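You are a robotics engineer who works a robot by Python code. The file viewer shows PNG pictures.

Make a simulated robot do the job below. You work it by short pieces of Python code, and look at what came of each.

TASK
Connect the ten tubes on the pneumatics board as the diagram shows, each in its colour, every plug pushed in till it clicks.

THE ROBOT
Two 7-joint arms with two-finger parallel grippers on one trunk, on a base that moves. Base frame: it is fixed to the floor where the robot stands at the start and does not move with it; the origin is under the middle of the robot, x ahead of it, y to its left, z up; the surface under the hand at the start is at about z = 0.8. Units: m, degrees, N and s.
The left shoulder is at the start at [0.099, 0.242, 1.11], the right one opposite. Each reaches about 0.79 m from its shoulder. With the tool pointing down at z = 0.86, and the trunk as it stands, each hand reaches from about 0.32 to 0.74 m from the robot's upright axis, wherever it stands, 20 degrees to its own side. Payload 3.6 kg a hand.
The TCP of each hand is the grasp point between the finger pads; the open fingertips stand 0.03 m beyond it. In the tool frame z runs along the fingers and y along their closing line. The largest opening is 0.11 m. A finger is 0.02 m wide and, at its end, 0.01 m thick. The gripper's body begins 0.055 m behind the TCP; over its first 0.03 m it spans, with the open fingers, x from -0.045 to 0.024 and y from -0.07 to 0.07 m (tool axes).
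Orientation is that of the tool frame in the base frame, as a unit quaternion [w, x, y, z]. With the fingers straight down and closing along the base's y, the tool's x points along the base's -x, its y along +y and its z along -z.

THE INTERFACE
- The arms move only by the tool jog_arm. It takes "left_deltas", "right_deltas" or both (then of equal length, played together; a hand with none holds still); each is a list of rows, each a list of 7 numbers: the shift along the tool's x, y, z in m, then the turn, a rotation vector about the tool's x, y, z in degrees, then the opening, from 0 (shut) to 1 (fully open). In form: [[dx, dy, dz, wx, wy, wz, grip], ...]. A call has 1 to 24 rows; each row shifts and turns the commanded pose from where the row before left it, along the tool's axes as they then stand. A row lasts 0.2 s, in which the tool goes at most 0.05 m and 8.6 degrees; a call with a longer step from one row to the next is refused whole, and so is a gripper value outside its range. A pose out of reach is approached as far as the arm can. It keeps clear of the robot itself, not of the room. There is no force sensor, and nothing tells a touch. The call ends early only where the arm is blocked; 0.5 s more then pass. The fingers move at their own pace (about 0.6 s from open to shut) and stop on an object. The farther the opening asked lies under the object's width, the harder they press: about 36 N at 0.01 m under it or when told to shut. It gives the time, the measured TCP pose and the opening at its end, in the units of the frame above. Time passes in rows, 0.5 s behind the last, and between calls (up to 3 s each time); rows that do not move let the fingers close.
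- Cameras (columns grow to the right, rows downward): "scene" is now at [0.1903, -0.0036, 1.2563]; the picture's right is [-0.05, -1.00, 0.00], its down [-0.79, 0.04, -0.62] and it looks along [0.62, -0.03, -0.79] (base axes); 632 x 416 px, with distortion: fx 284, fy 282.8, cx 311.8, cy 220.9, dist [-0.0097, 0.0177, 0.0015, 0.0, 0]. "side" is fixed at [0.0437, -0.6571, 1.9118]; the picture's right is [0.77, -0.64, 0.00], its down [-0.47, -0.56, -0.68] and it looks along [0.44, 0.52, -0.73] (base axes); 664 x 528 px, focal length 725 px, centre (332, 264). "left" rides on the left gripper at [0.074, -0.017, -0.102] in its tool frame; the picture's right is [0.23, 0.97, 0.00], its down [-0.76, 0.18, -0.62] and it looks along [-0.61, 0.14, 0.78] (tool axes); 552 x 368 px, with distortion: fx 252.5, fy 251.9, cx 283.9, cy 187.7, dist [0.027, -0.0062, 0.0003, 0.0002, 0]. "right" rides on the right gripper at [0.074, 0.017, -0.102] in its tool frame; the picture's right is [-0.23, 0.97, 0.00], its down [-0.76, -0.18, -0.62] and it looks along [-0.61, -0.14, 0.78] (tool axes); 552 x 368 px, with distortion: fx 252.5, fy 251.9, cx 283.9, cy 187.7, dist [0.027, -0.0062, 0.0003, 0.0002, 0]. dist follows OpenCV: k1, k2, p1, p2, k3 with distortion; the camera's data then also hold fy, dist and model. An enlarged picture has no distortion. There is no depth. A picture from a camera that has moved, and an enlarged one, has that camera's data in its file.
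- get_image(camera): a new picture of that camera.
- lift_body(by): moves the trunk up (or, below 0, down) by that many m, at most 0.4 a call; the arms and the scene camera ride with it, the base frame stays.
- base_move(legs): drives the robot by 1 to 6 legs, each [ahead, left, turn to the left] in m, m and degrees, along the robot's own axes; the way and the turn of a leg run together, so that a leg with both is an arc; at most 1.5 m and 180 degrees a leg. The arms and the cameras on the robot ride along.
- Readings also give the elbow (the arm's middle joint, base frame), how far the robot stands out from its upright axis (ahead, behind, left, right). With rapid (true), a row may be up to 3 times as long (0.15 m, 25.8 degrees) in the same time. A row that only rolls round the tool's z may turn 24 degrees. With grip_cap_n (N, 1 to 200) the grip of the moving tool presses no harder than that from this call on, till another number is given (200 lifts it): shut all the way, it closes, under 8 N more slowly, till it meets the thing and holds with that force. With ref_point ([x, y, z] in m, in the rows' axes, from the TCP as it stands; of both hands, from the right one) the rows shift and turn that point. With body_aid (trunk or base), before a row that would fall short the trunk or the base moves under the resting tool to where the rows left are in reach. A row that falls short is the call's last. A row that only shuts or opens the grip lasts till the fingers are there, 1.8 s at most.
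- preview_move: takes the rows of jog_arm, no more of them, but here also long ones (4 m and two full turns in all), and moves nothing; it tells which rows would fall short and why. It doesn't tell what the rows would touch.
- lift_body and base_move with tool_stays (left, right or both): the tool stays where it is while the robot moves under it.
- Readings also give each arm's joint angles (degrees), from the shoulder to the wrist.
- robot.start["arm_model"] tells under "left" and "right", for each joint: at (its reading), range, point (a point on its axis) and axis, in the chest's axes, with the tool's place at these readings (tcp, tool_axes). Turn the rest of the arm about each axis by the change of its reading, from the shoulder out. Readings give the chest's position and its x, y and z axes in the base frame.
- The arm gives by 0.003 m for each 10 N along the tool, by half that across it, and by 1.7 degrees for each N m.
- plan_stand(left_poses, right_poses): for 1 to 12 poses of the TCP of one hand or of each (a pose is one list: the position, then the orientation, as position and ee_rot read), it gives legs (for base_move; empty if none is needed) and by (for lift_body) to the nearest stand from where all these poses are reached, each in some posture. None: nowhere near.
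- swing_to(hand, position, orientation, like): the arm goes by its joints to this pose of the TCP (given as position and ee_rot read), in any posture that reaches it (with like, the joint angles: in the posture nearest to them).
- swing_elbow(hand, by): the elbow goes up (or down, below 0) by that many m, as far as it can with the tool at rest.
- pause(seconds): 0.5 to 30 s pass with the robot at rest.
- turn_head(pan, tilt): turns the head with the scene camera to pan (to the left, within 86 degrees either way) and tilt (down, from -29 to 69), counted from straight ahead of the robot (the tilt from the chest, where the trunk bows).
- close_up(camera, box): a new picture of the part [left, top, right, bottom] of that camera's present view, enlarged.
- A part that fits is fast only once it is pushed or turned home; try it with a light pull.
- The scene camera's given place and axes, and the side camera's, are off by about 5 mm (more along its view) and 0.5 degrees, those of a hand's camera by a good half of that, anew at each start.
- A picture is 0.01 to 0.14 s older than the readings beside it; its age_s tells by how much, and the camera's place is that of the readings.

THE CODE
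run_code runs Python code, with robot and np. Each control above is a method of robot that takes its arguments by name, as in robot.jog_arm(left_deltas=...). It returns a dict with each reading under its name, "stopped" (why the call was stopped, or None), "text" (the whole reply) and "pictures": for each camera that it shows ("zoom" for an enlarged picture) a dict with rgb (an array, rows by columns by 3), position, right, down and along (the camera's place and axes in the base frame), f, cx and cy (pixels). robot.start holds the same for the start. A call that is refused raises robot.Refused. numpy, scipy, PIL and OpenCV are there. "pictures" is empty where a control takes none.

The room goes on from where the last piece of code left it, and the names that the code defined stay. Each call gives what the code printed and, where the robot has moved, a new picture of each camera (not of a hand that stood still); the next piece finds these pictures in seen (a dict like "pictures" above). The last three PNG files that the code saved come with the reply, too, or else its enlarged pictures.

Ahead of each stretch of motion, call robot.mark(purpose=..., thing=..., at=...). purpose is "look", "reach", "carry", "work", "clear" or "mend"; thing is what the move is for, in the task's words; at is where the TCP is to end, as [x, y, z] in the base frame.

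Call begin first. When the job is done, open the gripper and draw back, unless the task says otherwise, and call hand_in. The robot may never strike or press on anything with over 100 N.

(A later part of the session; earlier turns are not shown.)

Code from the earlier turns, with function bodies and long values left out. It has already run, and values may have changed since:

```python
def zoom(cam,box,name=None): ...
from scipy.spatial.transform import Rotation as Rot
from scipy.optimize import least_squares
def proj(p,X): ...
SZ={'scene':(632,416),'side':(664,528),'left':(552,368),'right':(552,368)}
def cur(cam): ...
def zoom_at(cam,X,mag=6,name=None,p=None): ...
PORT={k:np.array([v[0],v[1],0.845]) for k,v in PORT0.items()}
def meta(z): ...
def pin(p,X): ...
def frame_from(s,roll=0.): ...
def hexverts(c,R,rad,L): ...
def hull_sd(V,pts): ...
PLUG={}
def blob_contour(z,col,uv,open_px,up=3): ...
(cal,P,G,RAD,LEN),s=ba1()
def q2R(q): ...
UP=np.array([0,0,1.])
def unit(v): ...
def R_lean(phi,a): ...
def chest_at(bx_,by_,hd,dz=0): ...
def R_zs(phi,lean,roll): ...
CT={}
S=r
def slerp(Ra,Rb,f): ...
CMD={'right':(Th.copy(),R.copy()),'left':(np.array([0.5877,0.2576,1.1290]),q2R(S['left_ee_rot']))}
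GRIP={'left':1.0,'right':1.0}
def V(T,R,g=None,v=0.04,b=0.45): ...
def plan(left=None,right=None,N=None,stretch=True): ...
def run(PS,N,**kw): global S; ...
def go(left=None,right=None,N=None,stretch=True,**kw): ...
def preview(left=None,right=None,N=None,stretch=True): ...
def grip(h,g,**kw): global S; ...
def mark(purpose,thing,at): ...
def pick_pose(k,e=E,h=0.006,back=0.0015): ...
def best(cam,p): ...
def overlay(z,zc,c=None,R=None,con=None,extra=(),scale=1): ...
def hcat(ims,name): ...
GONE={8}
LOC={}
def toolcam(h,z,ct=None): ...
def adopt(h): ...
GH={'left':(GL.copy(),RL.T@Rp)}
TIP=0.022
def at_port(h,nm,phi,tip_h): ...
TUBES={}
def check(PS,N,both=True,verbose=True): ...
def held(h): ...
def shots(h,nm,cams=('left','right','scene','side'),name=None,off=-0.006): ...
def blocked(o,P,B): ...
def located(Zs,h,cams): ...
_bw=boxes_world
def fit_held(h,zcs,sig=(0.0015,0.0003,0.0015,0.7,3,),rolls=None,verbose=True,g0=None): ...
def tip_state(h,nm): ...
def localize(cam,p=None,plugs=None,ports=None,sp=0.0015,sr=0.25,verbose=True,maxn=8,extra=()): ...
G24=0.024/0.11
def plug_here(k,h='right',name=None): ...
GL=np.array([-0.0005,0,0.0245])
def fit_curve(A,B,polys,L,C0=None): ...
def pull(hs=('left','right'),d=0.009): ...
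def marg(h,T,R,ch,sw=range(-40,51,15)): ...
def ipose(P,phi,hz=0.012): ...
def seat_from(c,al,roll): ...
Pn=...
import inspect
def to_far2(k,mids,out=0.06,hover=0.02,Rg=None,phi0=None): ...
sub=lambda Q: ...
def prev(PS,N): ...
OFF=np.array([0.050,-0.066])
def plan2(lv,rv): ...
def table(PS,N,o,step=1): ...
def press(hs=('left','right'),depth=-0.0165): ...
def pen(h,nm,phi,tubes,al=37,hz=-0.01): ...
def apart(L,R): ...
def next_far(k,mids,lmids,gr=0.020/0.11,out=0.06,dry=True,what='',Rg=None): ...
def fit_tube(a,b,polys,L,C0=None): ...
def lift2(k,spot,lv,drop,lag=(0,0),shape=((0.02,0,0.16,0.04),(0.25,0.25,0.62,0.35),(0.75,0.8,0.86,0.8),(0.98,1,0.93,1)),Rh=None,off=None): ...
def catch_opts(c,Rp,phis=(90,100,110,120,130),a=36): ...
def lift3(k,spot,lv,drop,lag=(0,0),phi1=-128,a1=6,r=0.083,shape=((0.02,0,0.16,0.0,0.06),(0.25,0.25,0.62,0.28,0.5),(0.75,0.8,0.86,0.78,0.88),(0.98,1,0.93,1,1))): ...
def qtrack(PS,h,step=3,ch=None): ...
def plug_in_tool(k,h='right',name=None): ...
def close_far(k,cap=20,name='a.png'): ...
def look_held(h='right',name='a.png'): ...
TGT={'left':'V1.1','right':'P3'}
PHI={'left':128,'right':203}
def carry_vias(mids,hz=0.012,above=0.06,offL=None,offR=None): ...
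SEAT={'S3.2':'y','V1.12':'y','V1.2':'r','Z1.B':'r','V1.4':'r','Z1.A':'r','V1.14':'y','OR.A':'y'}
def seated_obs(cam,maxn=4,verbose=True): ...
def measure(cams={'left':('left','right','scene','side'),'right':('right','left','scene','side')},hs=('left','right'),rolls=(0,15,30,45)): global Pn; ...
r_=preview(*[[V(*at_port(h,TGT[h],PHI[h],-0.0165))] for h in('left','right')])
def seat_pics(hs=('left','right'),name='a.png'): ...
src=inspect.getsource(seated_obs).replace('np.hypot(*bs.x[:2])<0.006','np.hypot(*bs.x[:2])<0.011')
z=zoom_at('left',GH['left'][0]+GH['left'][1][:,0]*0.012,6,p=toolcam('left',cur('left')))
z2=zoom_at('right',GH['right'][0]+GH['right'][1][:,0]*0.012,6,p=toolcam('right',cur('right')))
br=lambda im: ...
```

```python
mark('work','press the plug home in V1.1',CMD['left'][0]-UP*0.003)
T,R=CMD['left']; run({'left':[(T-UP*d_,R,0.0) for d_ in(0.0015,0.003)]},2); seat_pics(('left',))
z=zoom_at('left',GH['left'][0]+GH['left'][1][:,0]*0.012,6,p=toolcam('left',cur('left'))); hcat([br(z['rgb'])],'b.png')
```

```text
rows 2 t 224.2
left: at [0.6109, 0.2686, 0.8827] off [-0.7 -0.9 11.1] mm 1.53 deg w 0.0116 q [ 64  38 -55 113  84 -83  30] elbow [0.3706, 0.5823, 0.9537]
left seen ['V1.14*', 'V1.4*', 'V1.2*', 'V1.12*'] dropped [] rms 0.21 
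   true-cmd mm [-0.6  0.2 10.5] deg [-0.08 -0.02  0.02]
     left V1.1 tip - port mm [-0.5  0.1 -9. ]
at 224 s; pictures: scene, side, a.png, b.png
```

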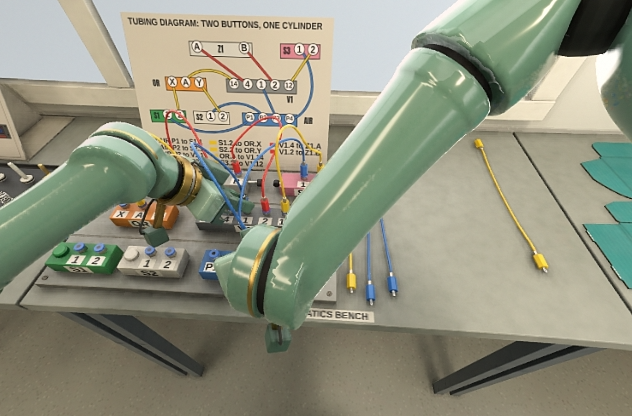

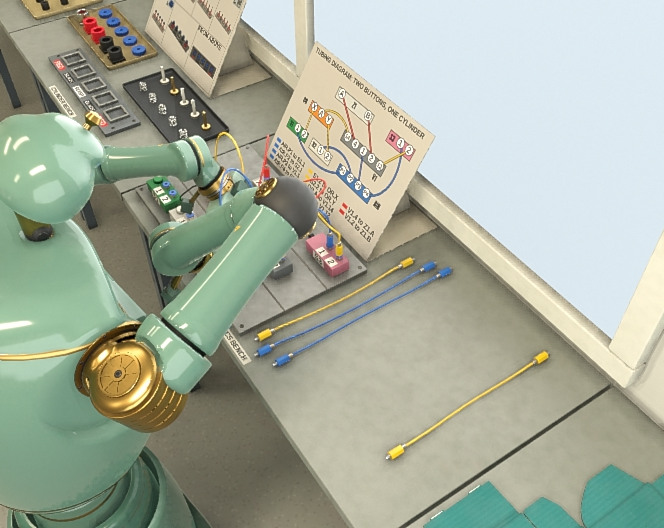

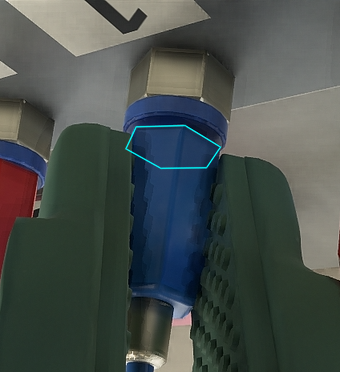

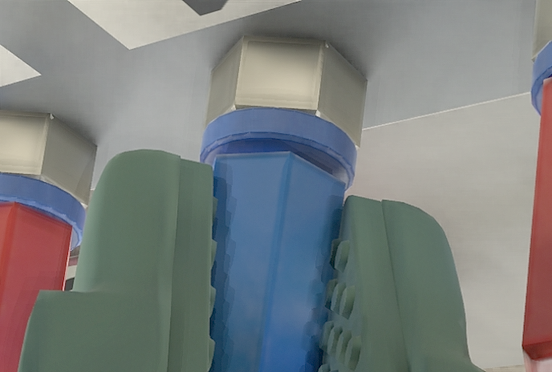

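```python
print(np.round(np.degrees(Rot.from_matrix(q2R(S['left_ee_rot'])@CMD['left'][1].T).as_rotvec()),2),CMD['left'][0],PORT['V1.4'],PORT['V1.1'])
z1=zoom('left',[290,110,470,260]); z2=zoom('scene',[180,160,290,245]); z3=zoom('right',[260,130,400,230])
hcat([br(z1['rgb']),br(z3['rgb'])],'a.png'); hcat([z2['rgb']],'b.png')
T,R=CMD['left']; T=T+UP*0.0105
for nm in('V1.4','V1.14','V1.2'):
    print(nm,[np.round(R.T@(PORT[nm]+UP*h_-T)*1000,1) for h_ in(0.024,0.034,0.054)])
```

```text
[-0.21 -1.48 -0.28] [0.6116 0.2695 0.8716] [0.6249 0.2933 0.85  ] [0.621  0.2575 0.85  ]
V1.4 [array([13.2, 25.3,  0.1]), array([ 7.2, 25.3, -7.9]), array([ -4.9,  25.2, -23.8])]
V1.14 [array([ 33.7,  50.6, -15.4]), array([ 27.7,  50.6, -23.4]), array([ 15.6,  50.5, -39.4])]
V1.2 [array([-27.7, -25.3,  31.2]), array([-33.7, -25.3,  23.3]), array([-45.8, -25.4,   7.3])]
at 224 s; pictures: a.png, b.png
```

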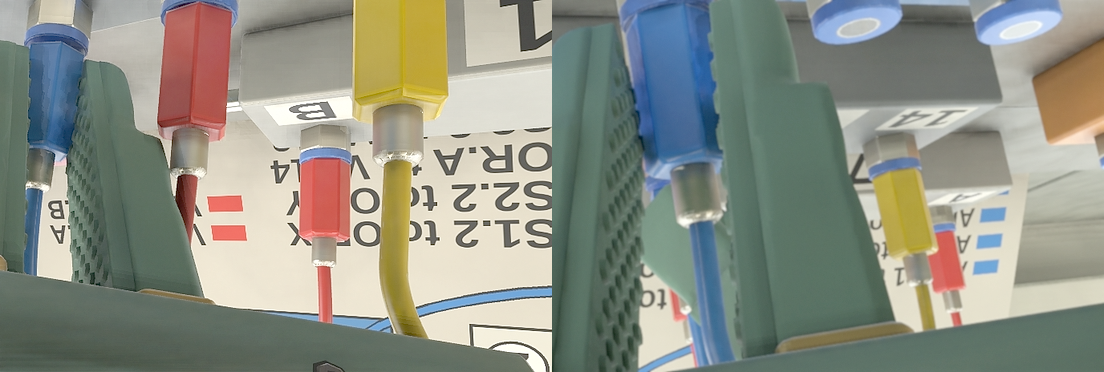

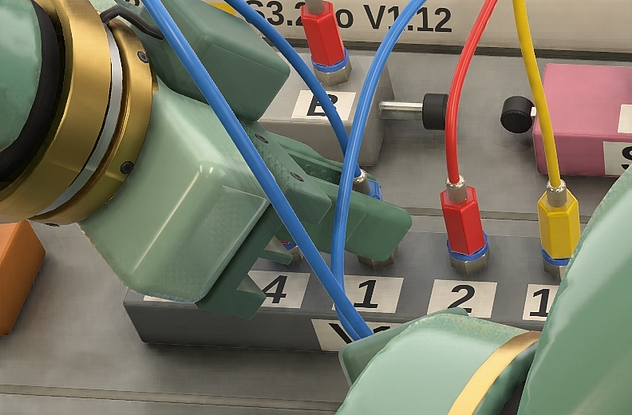

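```python
mark('work','light pull on the plug in P3',CMD['right'][0]+UP*0.009)
run({'right':[(CMD['right'][0]+UP*0.009*f,CMD['right'][1],0.0) for f in(0.4,0.75,1)],'left':[(CMD['left'][0]+UP*0.0125*f,CMD['left'][1],0.0) for f in(0.4,0.75,1)]},3)
seat_pics()
```

```text
rows 3 t 225.4
right: at [0.4984, 0.2227, 0.8828] off [ 0.3  0.1 -1. ] mm 0.41 deg w 0.0135 q [ 126   -3 -122  124   72  -76  144] elbow [0.4791, -0.031, 1.2128]
left: at [0.6112, 0.2706, 0.8841] off [-0.4  1.1  0. ] mm 0.47 deg w 0.0116 q [ 65  38 -55 113  85 -84  31] elbow [0.371, 0.5806, 0.9586]
left seen ['V1.14*', 'V1.4*', 'V1.2*', 'V1.12*'] dropped [] rms 0.25 
   true-cmd mm [-0.1 -0.1 -1.6] deg [0.07 0.   0.  ]
     left V1.1 tip - port mm [-0.1 -0.  -8.6]
right seen [(0, 'F'), 'P2', 'P1', 'V1.12*', 'V1.14*', 'OR.A*', 'Z1.A*'] dropped [] rms 0.57 
   true-cmd mm [ 0.2  0.1 -2.5] deg [ 0.1   0.34 -0.21]
     right P3 tip - port mm [  0.    0.1 -10.1]
at 225 s; pictures: scene, side, a.png
```

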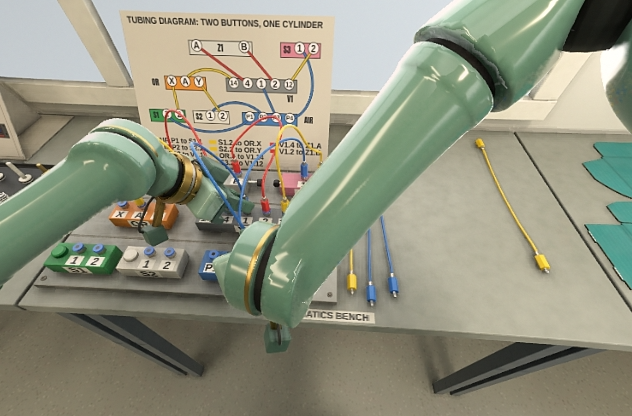

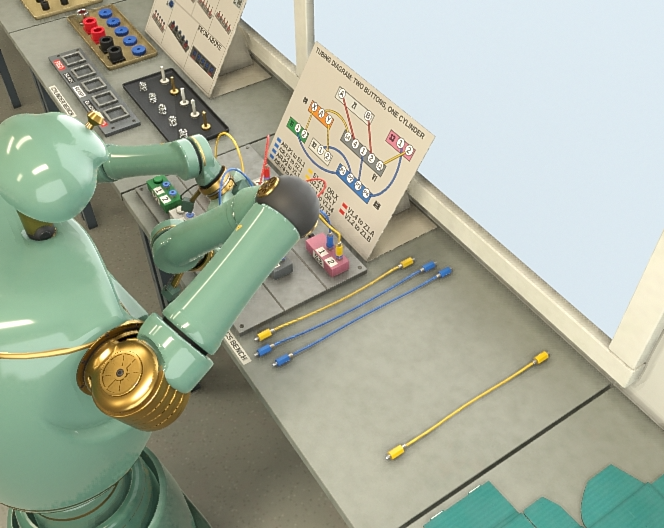

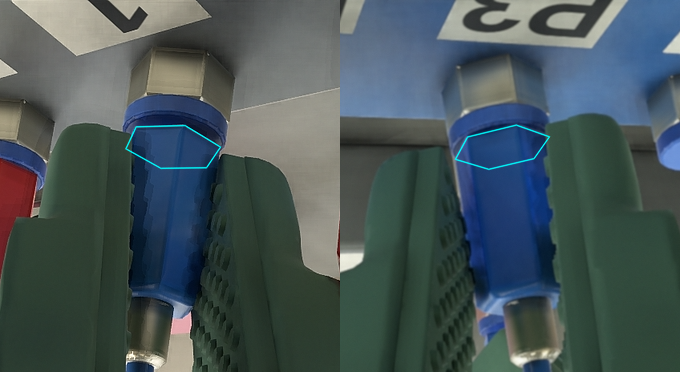

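```python
Tr,Rr=CMD['right']; Tr=Tr-UP*0.002; gr=0.019/0.11
pr_=[(Tr,Rr,gr)]*3+[(Tr-Rr[:,2]*d_+UP*u_,Rr,gr) for d_,u_ in((0.012,0),(0.037,0),(0.06,0.005),(0.072,0.012))]
pl_=[(*at_port('left','V1.1',128,-0.0082),0.0)]*4+[(*at_port('left','V1.1',p_,-0.0082),0.0) for p_ in(133,140,145)]
PS={'left':pl_,'right':pr_}; o=check(PS,7); prev(PS,7)
mark('mend','turn the left hand clear of the red plug beside V1.1',pl_[-1][0]); run(PS,7); PHI['left']=145
seat_pics(('left',)); z1=zoom('left',[290,110,470,260]); hcat([br(z1['rgb'])],'b.png')
```

```text
hands apart min 41 | ferrules apart max 166 end 166 | left: over things 4 diagram 159 tubes -3 | right: over things 4 diagram 261 tubes 3
rows 7 every row is in reach
rows 7 t 227.2
left: at [0.6078, 0.2657, 0.8832] off [-0.7 -0.5  0.3] mm 0.55 deg w 0.0117 q [ 64  36 -58 118  74 -91  56] elbow [0.376, 0.5725, 0.9531]
right: at [0.4572, 0.2056, 0.9505] off [0.3 0.5 0.4] mm 0.49 deg w 0.0193 q [ 138    0 -113  134   85  -79  146] elbow [0.4524, -0.0423, 1.2718]
left seen [(7, 'F'), 'V1.4*', 'V1.14*', 'V1.2*', 'V1.12*'] dropped [] rms 0.47 
   true-cmd mm [ 0.1 -0.  -0.5] deg [-0.04 -0.1  -0.5 ]
     left V1.1 tip - port mm [ 0.1 -0.2 -8.6]
at 227 s; pictures: scene, right, left, side, a.png, b.png
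```

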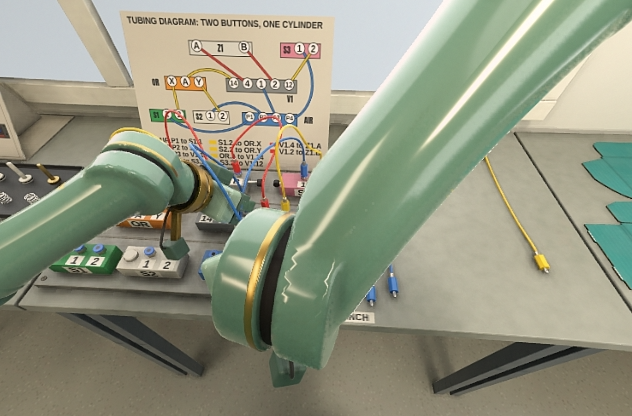

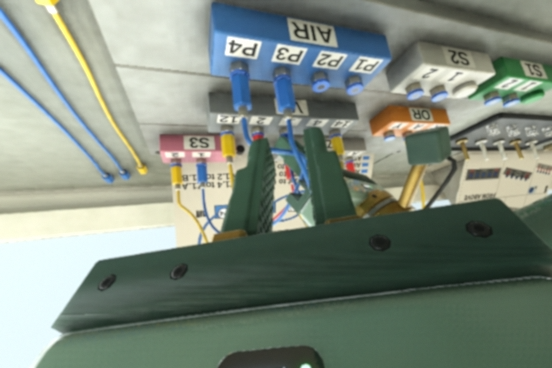

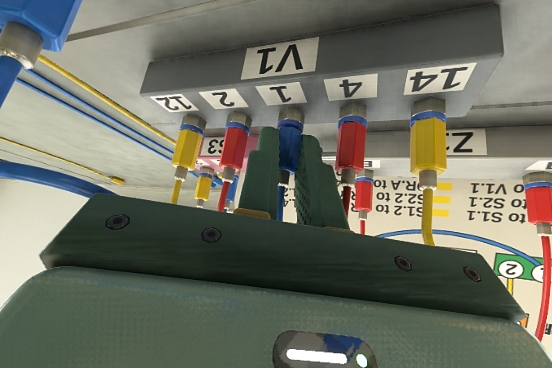

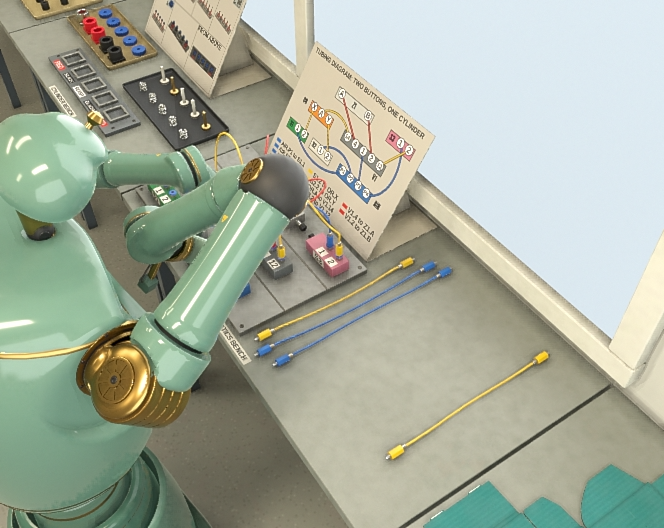

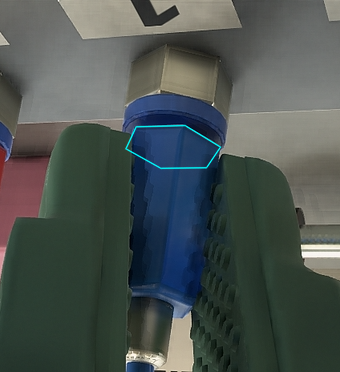

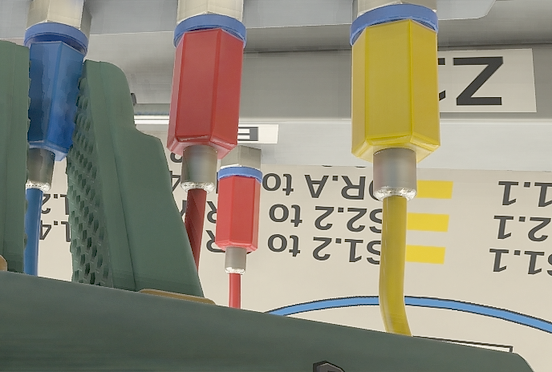

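```python
T2,R2_=at_port('left','V1.1',145,-0.0168); mark('work','press the plug home in V1.1',T2)
go(left=[V(T2,R2_,v=0.004)]); seat_pics(('left',)); print(np.round(np.degrees(Rot.from_matrix(q2R(S['left_ee_rot'])@CMD['left'][1].T).as_rotvec()),2))
z=zoom_at('left',GH['left'][0]+GH['left'][1][:,0]*0.012,6,p=toolcam('left',cur('left'))); z1=zoom('left',[290,110,470,260]); hcat([br(z['rgb']),br(z1['rgb'])],'b.png')
```

```text
rows 4 t 228.3
left: at [0.6079, 0.2659, 0.8808] off [-0.6 -0.3  6.5] mm 1.16 deg w 0.0117 q [ 64  36 -58 118  73 -90  56] elbow [0.3743, 0.5718, 0.9502]
left seen ['V1.4*', 'V1.14*', 'V1.2*', 'V1.12*'] dropped [] rms 0.14 
   true-cmd mm [-0.5  0.   6.7] deg [ 0.02 -0.03 -0.05]
     left V1.1 tip - port mm [ -0.5   0.  -10.1]
[-0.2  -0.98 -0.57]
at 228 s; pictures: scene, side, a.png, b.png
```

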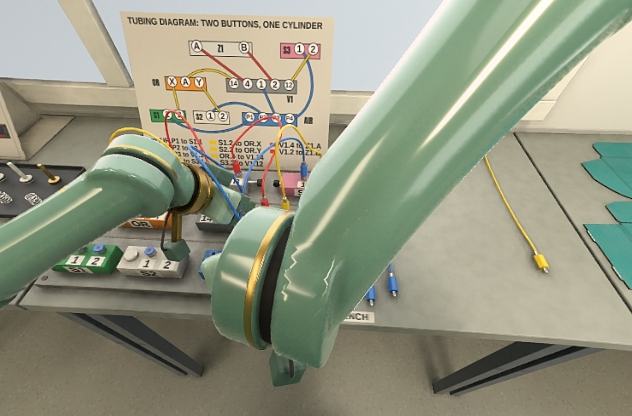

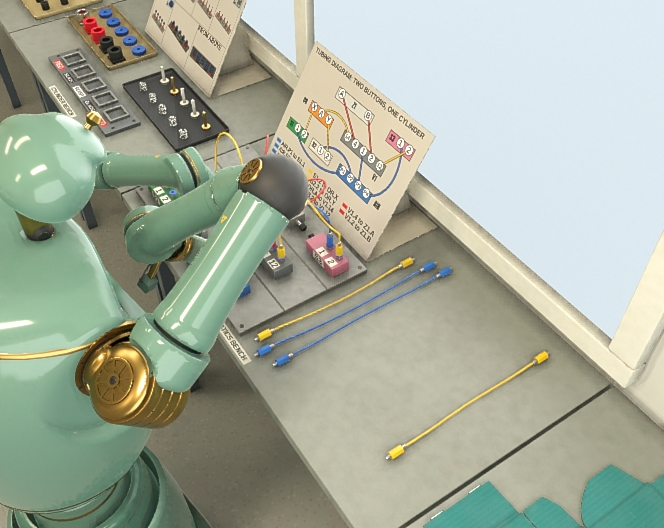

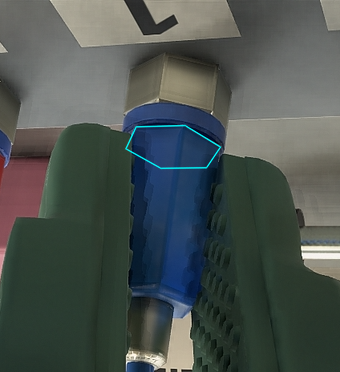

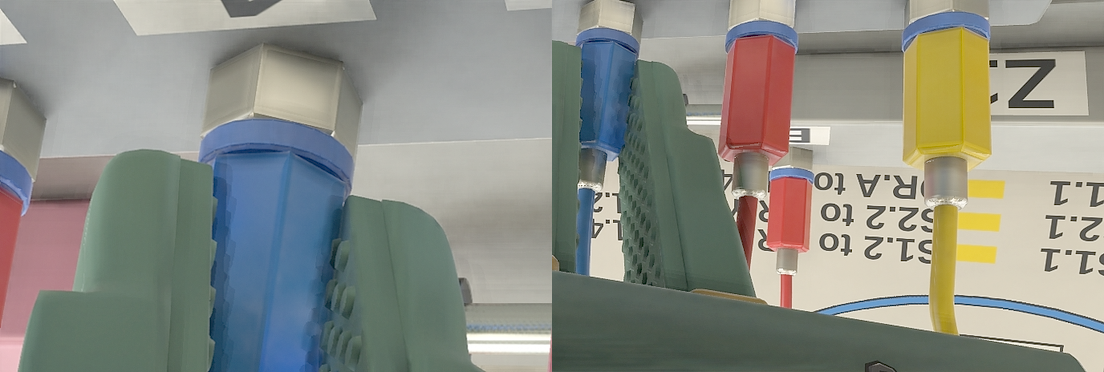

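```python
pull(('left',),d=0.0098); seat_pics(('left',))
```

```text
rows 3 t 229.1
left: at [0.6084, 0.2657, 0.881] off [-0.1 -0.5 -3.1] mm 0.64 deg w 0.0117 q [ 64  36 -58 118  74 -91  56] elbow [0.3777, 0.5745, 0.9527]
left seen [(7, 'F'), 'V1.4*', 'V1.14*', 'V1.2*', 'V1.12*'] dropped [] rms 0.46 
   true-cmd mm [ 0.2 -0.1 -2.8] deg [ 0.12  0.01 -0.49]
     left V1.1 tip - port mm [ 0.1 -0.1 -9.8]
at 229 s; pictures: scene, side, a.png
```

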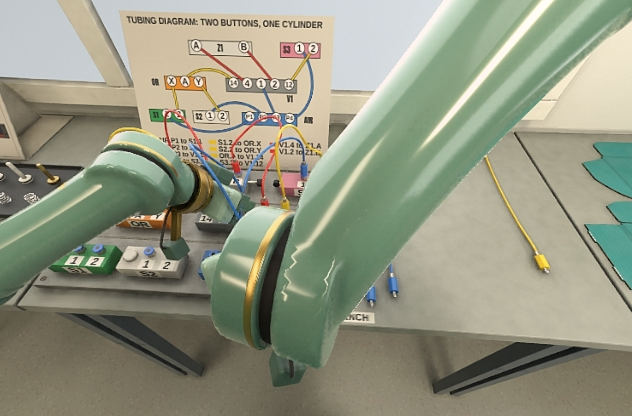

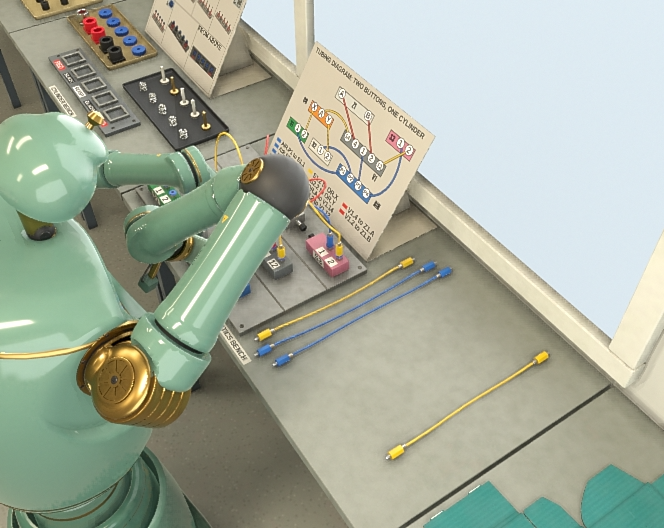

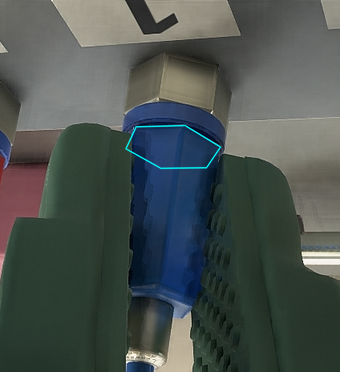

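```python
zs=zoom('scene',[120,110,280,260]); zd=zoom('side',[170,120,280,210]); zr=zoom('right',[230,90,430,235])
hcat([zs['rgb'],zd['rgb']],'a.png'); hcat([br(zr['rgb'])],'b.png')
```

```text
at 229 s; pictures: a.png, b.png
```

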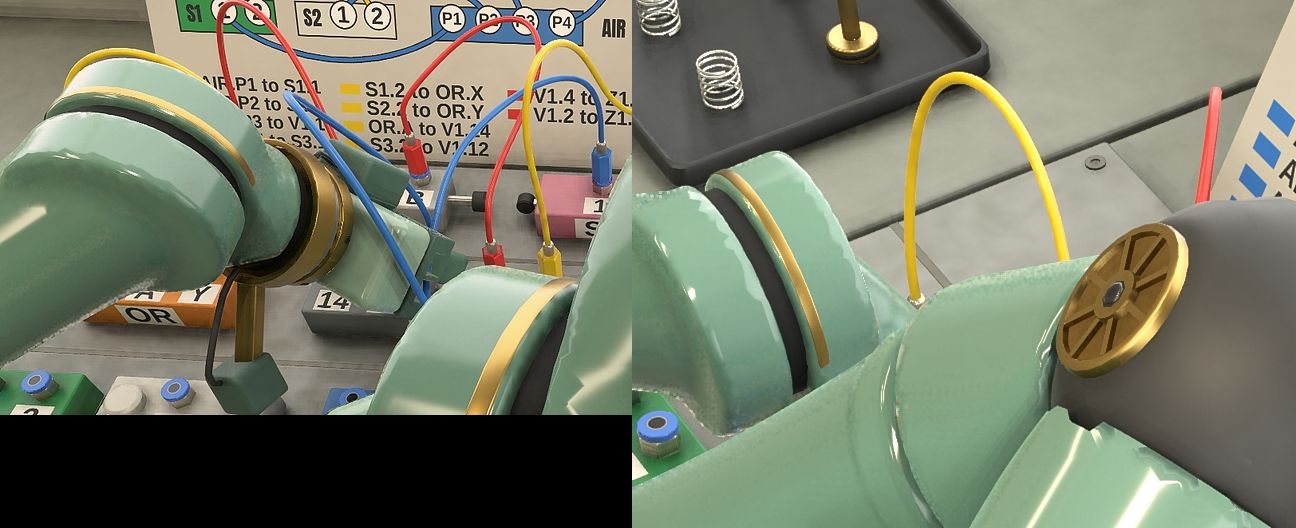

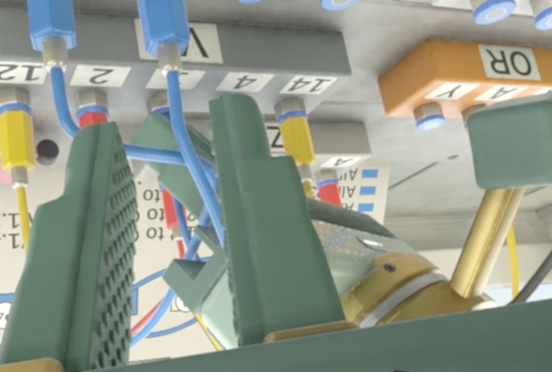

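```python
SEAT.update({'V1.1':'b','P3':'b','P4':'b','S3.1':'b'}); SEAT={k_:v for k_,v in SEAT.items() if v!='b'}
A_,B_=PORT['P3']+UP*0.034,PORT['V1.1']+UP*0.034
TUBES['B3']=np.vstack([PORT['P3']+UP*0.012,PORT['P3']+UP*0.022,fit_curve(A_,B_,[],0.347,np.array([A_,(0.52,0.232,0.905),(0.55,0.265,0.96),(0.59,0.30,1.01),(0.62,0.295,0.99),(0.625,0.265,0.93),B_])),PORT['V1.1']+UP*0.022,PORT['V1.1']+UP*0.012])
Rh=R_zs(200,30,-60)
def hold_pose(spot,drop): return np.r_[np.array(spot)+OFF,0.82+drop]-Rh@np.array([-0.004,0,0.028]),Rh
def catch_pose(spot,phi=115): R=R_lean(phi,38); return np.array([*spot,0.82])-R@GL,R
POS={'F7':('right',pick_pose((7,'F'))),'F2':('right',pick_pose((2,'F'))),'F1':('right',pick_pose((1,'F'))),'F0':('right',pick_pose((0,'F'))),
 'c-.03':('left',catch_pose((0.52,-0.03))),'c.02':('left',catch_pose((0.52,0.02))),'c.05':('left',catch_pose((0.52,0.05))),'hold.02':('right',hold_pose((0.52,0.02),0.295)),
 'P1 195':('right',ipose(PORT['P1'],195)),'S2.2 195':('right',ipose(PORT['S2.2'],195)),'S2.2 210':('right',ipose(PORT['S2.2'],210)),'S1.2 190':('right',ipose(PORT['S1.2'],190)),'S1.2 210':('right',ipose(PORT['S1.2'],210)),
 'OR.Y 145':('left',ipose(PORT['OR.Y'],145)),'OR.X 100':('left',ipose(PORT['OR.X'],100)),'S2.1 110':('left',ipose(PORT['S2.1'],110)),'S1.1 110':('left',ipose(PORT['S1.1'],110))}
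print(list(POS))
for b in[(0.0795,0.151,3.3),(0.08,0.20,3),(0.08,0.25,0),(0.08,0.25,6),(0.08,0.30,0),(0.08,0.30,-6),(0.05,0.30,0),(0.07,0.35,-3),(0.07,0.40,-6),(0.05,0.25,10)]:
    ch=chest_at(*b); print(b,[marg(h,*P,ch,range(-40,51,22)) for h,P in POS.values()])
```

```text
['F7', 'F2', 'F1', 'F0', 'c-.03', 'c.02', 'c.05', 'hold.02', 'P1 195', 'S2.2 195', 'S2.2 210', 'S1.2 190', 'S1.2 210', 'OR.Y 145', 'OR.X 100', 'S2.1 110', 'S1.1 110']
(0.0795, 0.151, 3.3) [36, 48, 46, 44, 22, 31, 34, 20, 17, 4, 10, -1, -1, 32, 36, 27, 36]
(0.08, 0.2, 3) [11, 52, 51, 50, 13, 22, 28, 21, 25, 12, 19, -1, -1, 29, 39, 23, 37]
(0.08, 0.25, 0) [-1, 53, 51, 51, 7, 17, 22, 26, 23, 18, 24, -1, 3, 25, 43, 18, 29]
(0.08, 0.25, 6) [16, 60, 61, 60, -1, 9, 15, 22, 17, 24, 28, 1, 10, 32, 44, 23, 34]
(0.08, 0.3, 0) [-1, 55, 56, 57, -1, 7, 13, 28, 15, 27, 25, 4, 12, 26, 47, 17, 24]
(0.08, 0.3, -6) [-1, 43, 45, 48, 5, 15, 20, 31, 20, 21, 27, -1, 5, 20, 46, 12, 20]
(0.05, 0.3, 0) [-1, 39, 50, 52, -1, 6, 12, 31, 19, 28, 29, 4, 13, 33, 47, 24, 31]
(0.07, 0.35, -3) [-1, 38, 51, 55, -1, 0, 7, 29, 12, 24, 21, 10, 18, 27, 49, 17, 21]
(0.07, 0.4, -6) [-1, -1, 37, 53, -1, -1, 0, 29, 10, 20, 18, 16, 24, 28, 46, 17, 17]
(0.05, 0.25, 10) [-1, 57, 63, 64, -1, 3, 9, 25, 18, 31, 28, 7, 16, 44, 44, 34, 45]
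at 229 s; pictures: none, as the robot has not moved
```

```python
k=(7,'F'); gr=0.0165/0.11
Tl,Rl=CMD['left']; Tl=Tl-UP*0.003; G0=dict(GRIP); C0=dict(CMD); CMD['left']=(Tl,Rl); GRIP['left']=gr
lv=[V(Tl-Rl[:,2]*0.10,Rl,v=0.022),V((0.515,0.36,1.03),slerp(Rl,R_lean(120,38),0.5)),V((0.48,0.36,1.07),R_lean(120,38))]
rv=to_far2(k,[((0.49,0.12,1.02),0.08),((0.61,-0.06,1.03),0.42),((0.74,-0.22,0.97),0.82)])[1:]; rv[1]['g']=G24
PS,N=plan(lv,rv,stretch=('right',)); GRIP.update(G0); CMD.update(C0)
PS['left']=([(Tl,Rl,gr)]*3+PS['left'])[:N]; o=check(PS,N); table(PS,N,o); prev(PS,N)
```

```text
hands apart min 47 | ferrules apart max 768 end 768 | left: over things 3 diagram 162 tubes -2 | right: over things 9 diagram 255 tubes 37
0 [0.608 0.266 0.881] [0.463 0.191 0.962] [ 47 172   3 162   0  83 319  37]
1 [0.608 0.266 0.881] [0.474 0.161 0.986] [ 63 187   3 162   0 107 317  50]
2 [0.608 0.266 0.881] [0.488 0.13  1.005] [ 84 205   3 162   0 125 311  76]
3 [0.603 0.27  0.889] [0.506 0.099 1.016] [106 217  11 170   4 134 300 108]
4 [0.594 0.277 0.905] [0.524 0.07  1.022] [133 227  27 186   4 176 288 127]
5 [0.584 0.284 0.921] [0.542 0.042 1.024] [158 242  43 203  -2 177 278 141]
6 [0.573 0.292 0.939] [0.559 0.016 1.026] [179 264  60 221   0 177 270 160]
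7 [0.56  0.303 0.958] [ 0.577 -0.009  1.026] [212 292  80 243  23 176 264 173]
8 [0.546 0.319 0.981] [ 0.594 -0.034  1.025] [257 330 103 268  53 174 259 189]
9 [0.53  0.339 1.006] [ 0.611 -0.057  1.022] [316 375 128 296  69 171 256 202]
10 [0.511 0.356 1.033] [ 0.627 -0.08   1.018] [370 422 155 326  87 166 255 216]
11 [0.49  0.36  1.058] [ 0.644 -0.101  1.013] [401 459 180 357 103 161 256 230]
12 [0.48 0.36 1.07] [ 0.66  -0.122  1.007] [424 490 192 372 112 155 258 243]
13 [0.48 0.36 1.07] [ 0.676 -0.141  0.999] [440 516 192 372 112 149 262 254]
14 [0.48 0.36 1.07] [ 0.692 -0.161  0.992] [457 542 192 372 112 142 268 261]
15 [0.48 0.36 1.07] [ 0.709 -0.181  0.983] [474 570 192 372 112 135 275 265]
16 [0.48 0.36 1.07] [ 0.726 -0.201  0.973] [492 598 192 372 112 127 281 270]
17 [0.48 0.36 1.07] [ 0.744 -0.221  0.962] [512 627 192 372 112 117 284 278]
18 [0.48 0.36 1.07] [ 0.764 -0.241  0.947] [532 658 192 372 112 104 289 288]
19 [0.48 0.36 1.07] [ 0.786 -0.261  0.927] [553 692 192 372 112  86 295 301]
20 [0.48 0.36 1.07] [ 0.807 -0.28   0.905] [574 725 192 372 112  66 306 318]
21 [0.48 0.36 1.07] [ 0.823 -0.293  0.882] [591 751 192 372 112  45 315 331]
22 [0.48 0.36 1.07] [ 0.829 -0.295  0.857] [597 763 192 372 112  21 315 332]
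23 [0.48 0.36 1.07] [ 0.831 -0.296  0.845] [599 768 192 372 112   9 315 332]
rows 24 every row is in reach
at 229 s; pictures: scene, side
```

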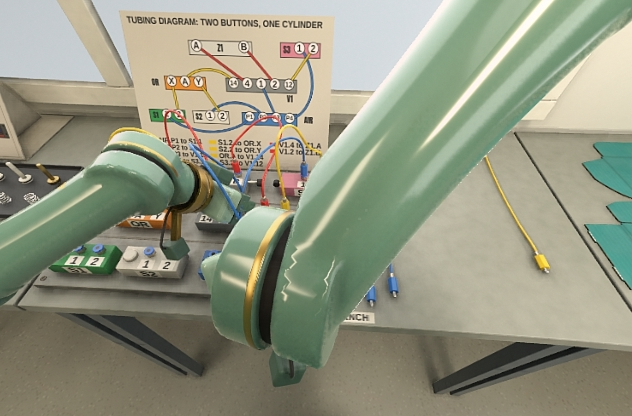

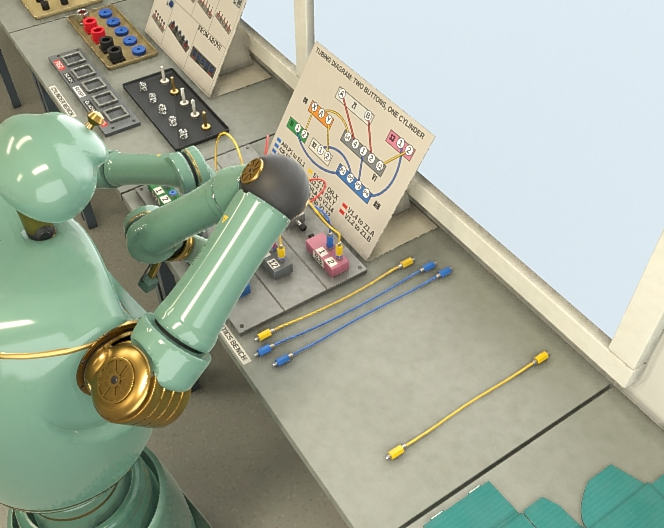

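```python
mark('reach','far plug of a yellow tube',rv[-1]['T']); run(PS,N)
localize('right',maxn=5); adopt('right'); g=plug_here(k,name='a.png'); x=plug_in_tool(k)
zs=zoom('scene',[130,110,330,300]); zd=zoom('side',[180,150,340,300]); hcat([zs['rgb'],zd['rgb']],'b.png'); cs,cd=best('scene',zs),best('side',zd); pl_=cur('left')
```

```text
rows 24 t 234.6
left: at [0.4813, 0.3611, 1.0706] off [1.3 1.1 0.6] mm 0.66 deg w 0.0169 q [ 80  64 -37 135 133 -98  36] elbow [0.2974, 0.6808, 1.0707]
right: at [0.8296, -0.2987, 0.8514] off [-1.6 -3.2  6.1] mm 0.30 deg w 0.0235 q [ 103   51 -122   62   62  -20 -118] elbow [0.4198, -0.3007, 1.091]
right seen [(7, 'F')] dropped [] rms 0.06 
   true-cmd mm [ 1.2 -3.5  0.1] deg [-0.14 -0.07 -0.05]
(7, 'F') moved mm [-0.3  0. ] deg -0.1 inl 0.73
plug seen off (world mm) [ 1.1  0.3 -3.8] 0.5 inl 0.99
at 235 s; pictures: scene, right, left, side, a.png, b.png
```

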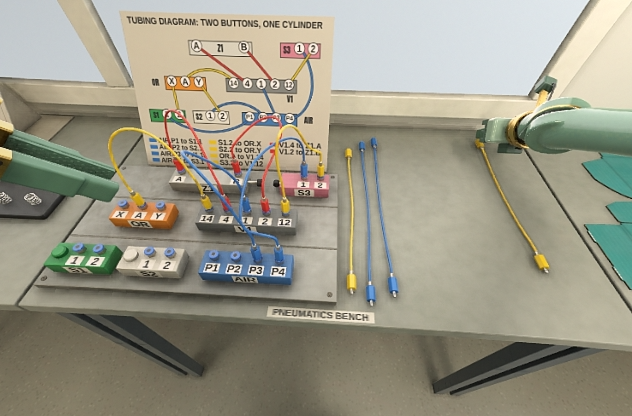

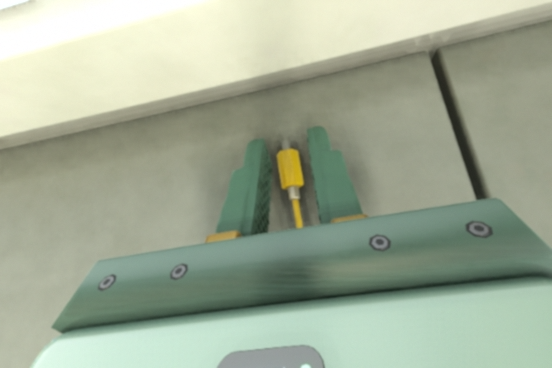

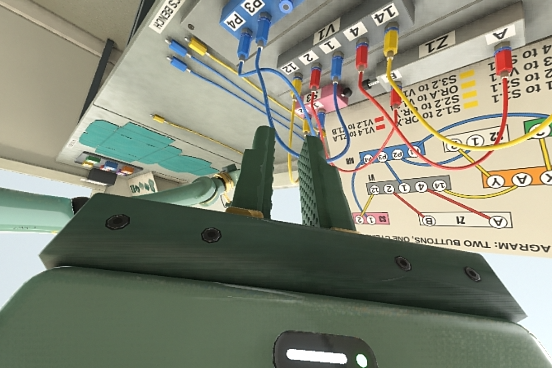

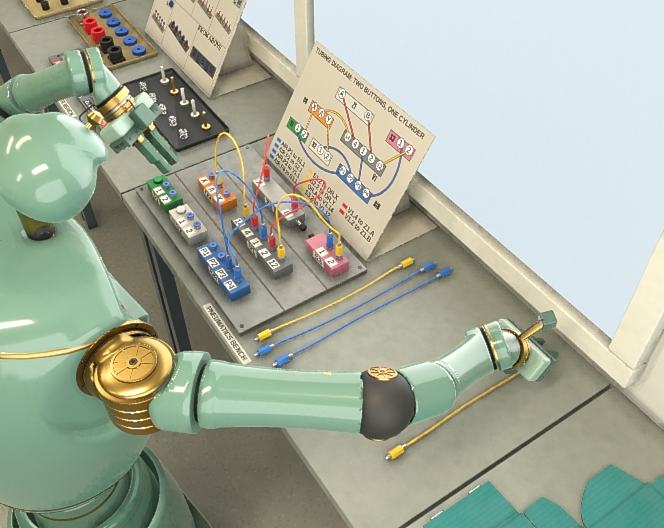

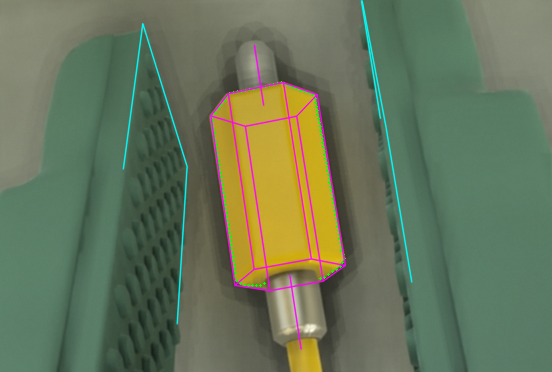

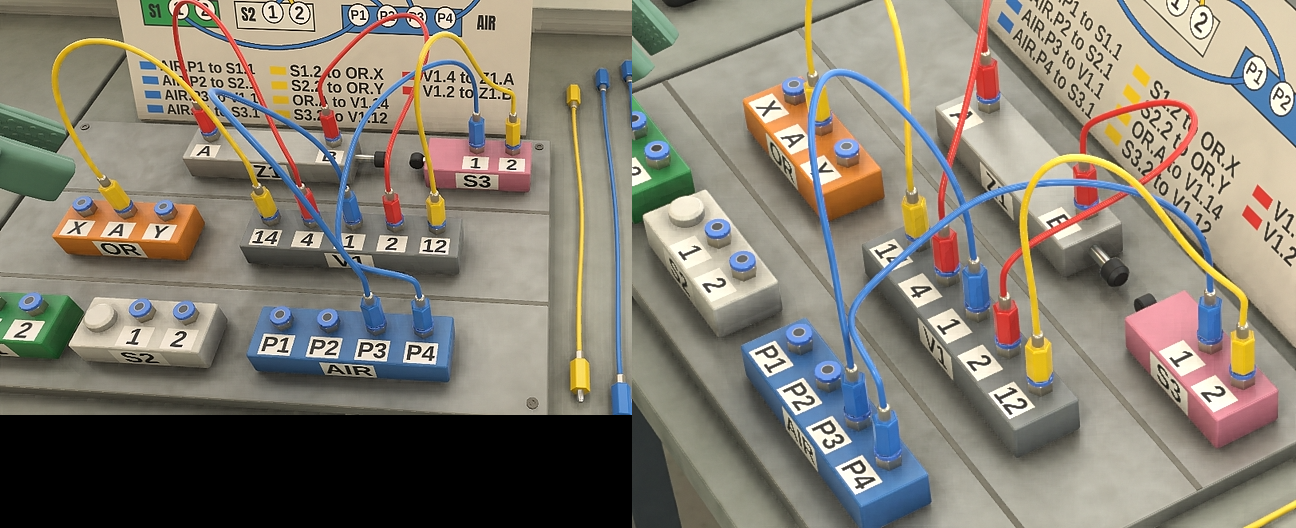

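```python
B3p=[(cs,[(364,285),(352,260),(320,225),(280,180),(240,135),(213,95),(225,92),(270,110),(315,138),(340,165),(347,185)]),
     (cd,sub([(850,365),(843,310),(828,240),(815,160),(816,100),(832,72),(865,85),(915,135),(955,190),(971,235)])),
     (best('left',pl_),[(258,55),(262,90),(272,125),(295,153),(325,160),(345,145),(348,125),(338,100),(336,85)])]
TUBES['B3']=fit_tube('P3','V1.1',B3p,0.347,TUBES['B3'][2:-2]); print(np.round(TUBES['B3'][::5],3))
segs=[s for C in TUBES.values() for s in zip(C[:-1],C[1:])]
hcat([overlay(zs,cs,extra=segs),overlay(zd,cd,extra=segs)],'b.png')
def down_far(k,x,what):
    T,R=CMD['right']; CMD['right']=(T-x[:3],R); PLUG[k]['s']=Rot.from_euler('z',x[3]).as_matrix()@PLUG[k]['s']
    T,R=pick_pose(k,h=0.0072,back=0.002); mark('reach',what,T)
    go(right=[V(T+UP*0.012,R,v=0.012,b=0.3),V(T,R,v=0.007)]); return plug_in_tool(k,name='c.png')
def close_far(k,x,cap=18,name='a.png'):
    grip('right',0.0,grip_cap_n=cap); T,R=CMD['right']
    Rp=frame_from(PLUG[k]['s']); c_=R.T@(PLUG[k]['c']+x[:3]*0.6-T); c_[1]=0; GH['right']=(c_,R.T@Rp); GONE.add(k[0])
    run({'right':[(T+UP*d_-PLUG[k]['s']*d_*0.1,R,0.0) for d_ in(0.004,0.014,0.03)]},3,grip_cap_n=14); look_held(name=name)
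x=down_far(k,x,'far plug of a yellow tube')
```

```text
[[0.517 0.231 0.862]
 [0.518 0.232 0.906]
 [0.522 0.242 0.94 ]
 [0.527 0.257 0.973]
 [0.537 0.274 1.003]
 [0.558 0.295 1.024]
 [0.584 0.289 1.008]
 [0.601 0.276 0.981]
 [0.629 0.281 0.967]
 [0.626 0.273 0.935]
 [0.623 0.259 0.904]
 [0.621 0.257 0.862]]
rows 4 t 235.8
right: at [0.8297, -0.2945, 0.8253] off [-1.   1.1  1.2] mm 0.63 deg w 0.0232 q [  99   50 -120   60   57  -18 -114] elbow [0.4232, -0.2934, 1.0758]
plug seen off (world mm) [ 1.1 -0.5 -3.4] 0.1 inl 0.88
at 236 s; pictures: scene, right, side, b.png, c.png
```

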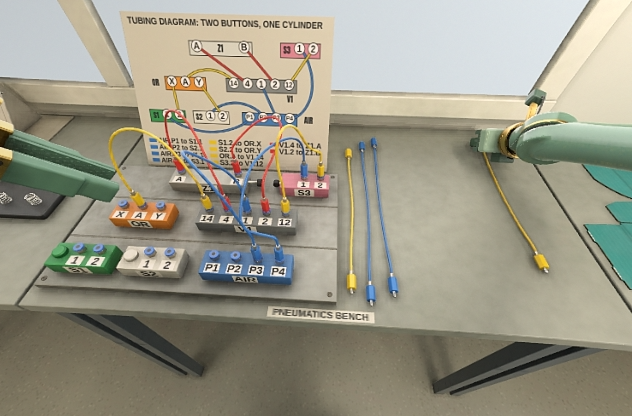

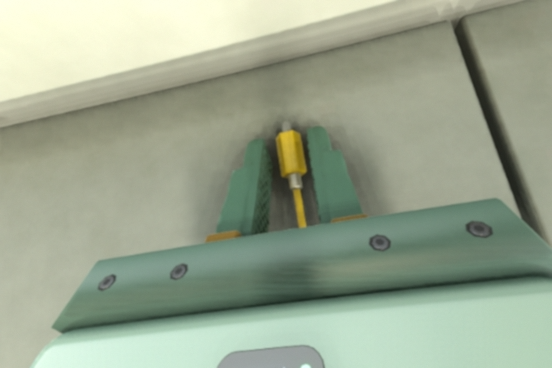

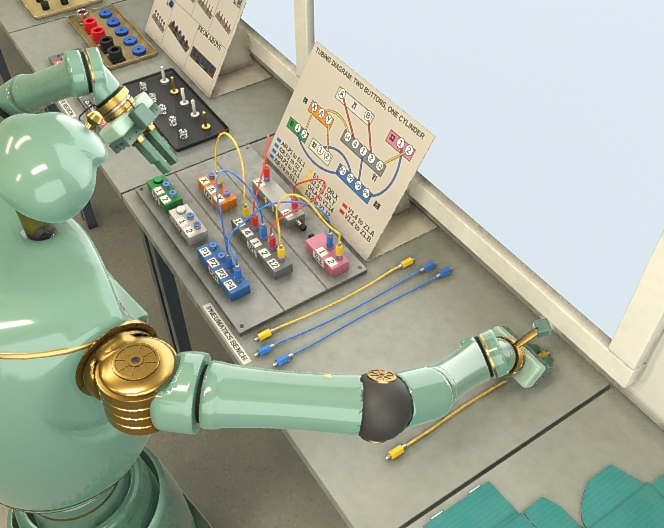

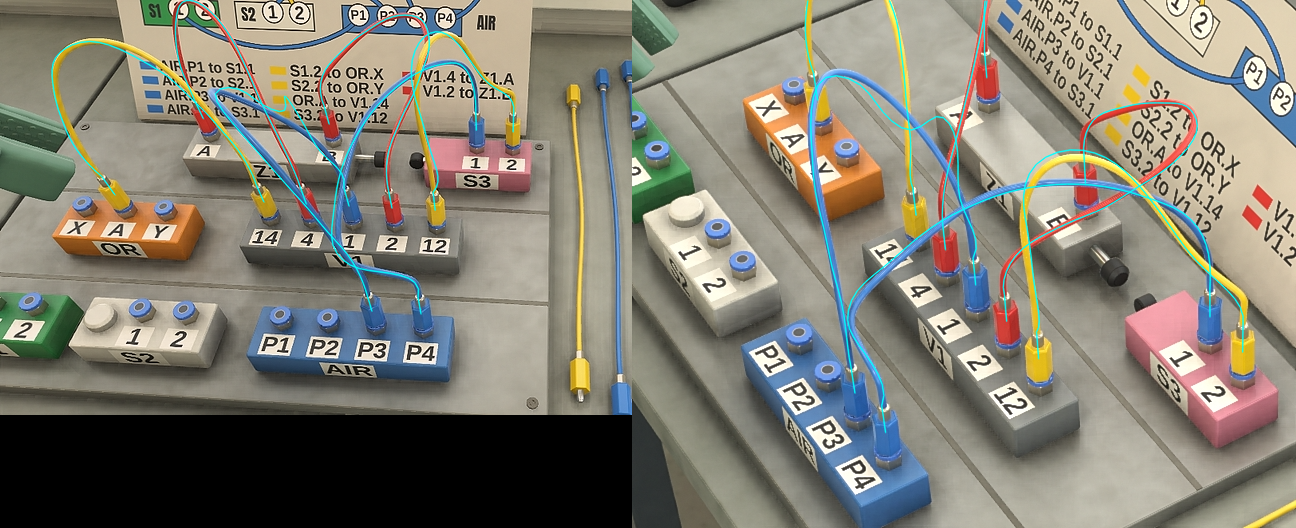

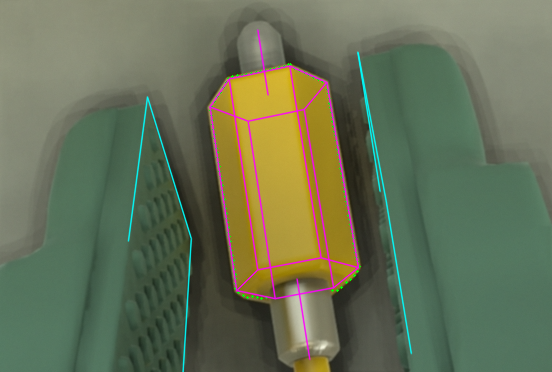

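```python
C0=np.array([PORT['P3']+UP*0.034,(0.518,0.232,0.906),(0.522,0.242,0.94),(0.527,0.257,0.973),(0.537,0.274,1.003),(0.558,0.295,1.024),(0.59,0.30,1.015),(0.615,0.285,0.98),(0.626,0.27,0.935),PORT['V1.1']+UP*0.034])
TUBES['B3']=fit_tube('P3','V1.1',B3p,0.340,C0); print(np.round(TUBES['B3'][::5],3))
mark('carry','yellow tube',[0.556,-0.12,1.088]); close_far(k,x)
```

```text
[[0.517 0.231 0.862]
 [0.517 0.231 0.904]
 [0.521 0.241 0.937]
 [0.526 0.254 0.968]
 [0.533 0.269 0.998]
 [0.549 0.288 1.019]
 [0.577 0.304 1.016]
 [0.6   0.299 0.992]
 [0.613 0.289 0.963]
 [0.622 0.27  0.936]
 [0.624 0.259 0.904]
 [0.621 0.257 0.862]]
grip None 236.7
right: at [0.83, -0.2944, 0.8253] off [-0.7  1.2  1.2] mm 0.56 deg w 0.0136 q [  99   50 -120   60   57  -18 -114] elbow [0.4232, -0.2934, 1.0758]
rows 3 t 238.1
right: at [0.8264, -0.2918, 0.8534] off [-1.3  3.6 -0.7] mm 0.63 deg w 0.0136 q [ 104   52 -120   65   60  -22 -115] elbow [0.4143, -0.3064, 1.096]
right seat [-5.96  0.36 28.27] alpha 38.0 yaw -1.0 roll -7 shift s,y,n [-1.56  0.36  0.89] scores [55, 55, 53, 50] [116] view offs [0. 0.]
at 238 s; pictures: scene, right, side, a.png
```

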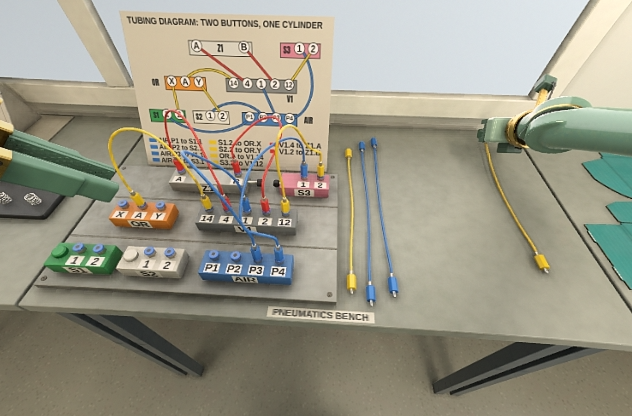

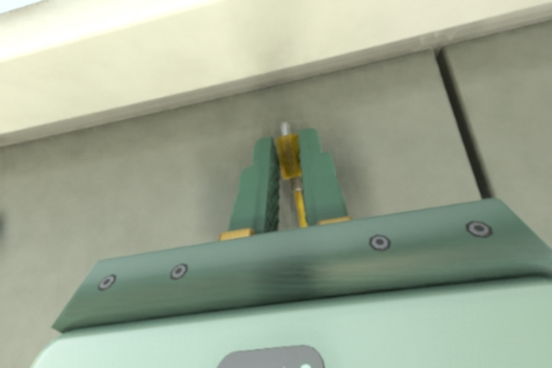

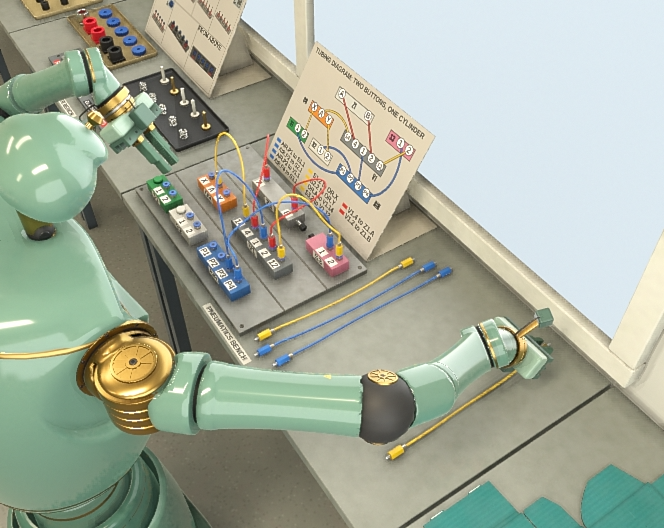

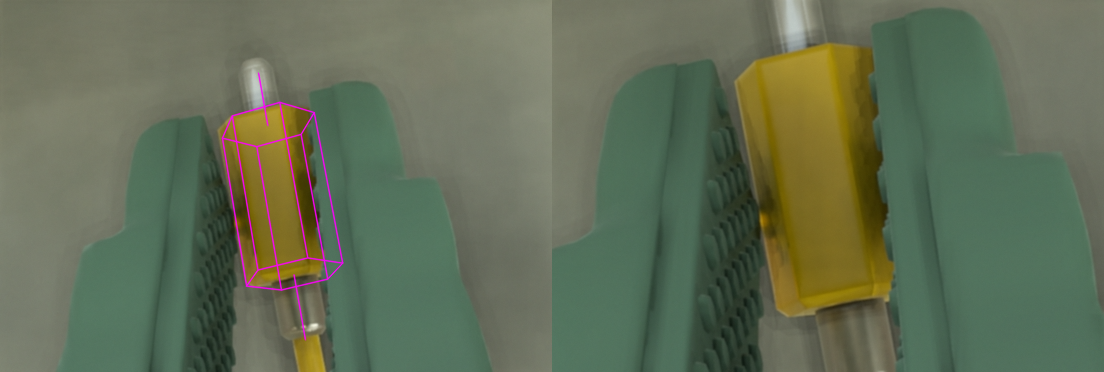

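```python
z=zoom_at('right',GH['right'][0],4,p=toolcam('right',cur('right'))); G_=GH['right']; ims=[]
for al in(50,60,70):
    GH['right']=seat_from((-0.005,0,0.028),al,0); g_=fit_held('right',[dict(best('right',z),own=True)],sig=(0.003,0.0005,0.001,8,1.5),rolls=[0,-15,15,30]); ims.append(overlay(z,toolcam('right',z),*g_)[:,120:430])
GH['right']=G_; hcat(ims,'a.png')
c_=held('right')[0]; hcat([zoom_at('left',c_,6,p=best('left',cur('left')))['rgb'],zoom_at('scene',c_,6,p=best('scene',cur('scene')))['rgb']],'b.png')
```

```text
right seat [-5.37  0.35 27.44] alpha 50.1 yaw -0.2 roll -7 shift s,y,n [-0.64  0.35 -0.2 ] scores [57, 59, 56, 47] [125] view offs [ 0. -0.]
right seat [-5.23  0.42 28.03] alpha 57.6 yaw 0.7 roll -8 shift s,y,n [-0.18  0.42  0.14] scores [59, 60, 52, 46] [123] view offs [ 0. -0.]
right seat [-4.59  0.23 28.33] alpha 65.7 yaw 0.9 roll -5 shift s,y,n [0.5  0.23 0.17] scores [49, 41, 46, 50] [122] view offs [ 0. -0.]
at 238 s; pictures: a.png, b.png
```

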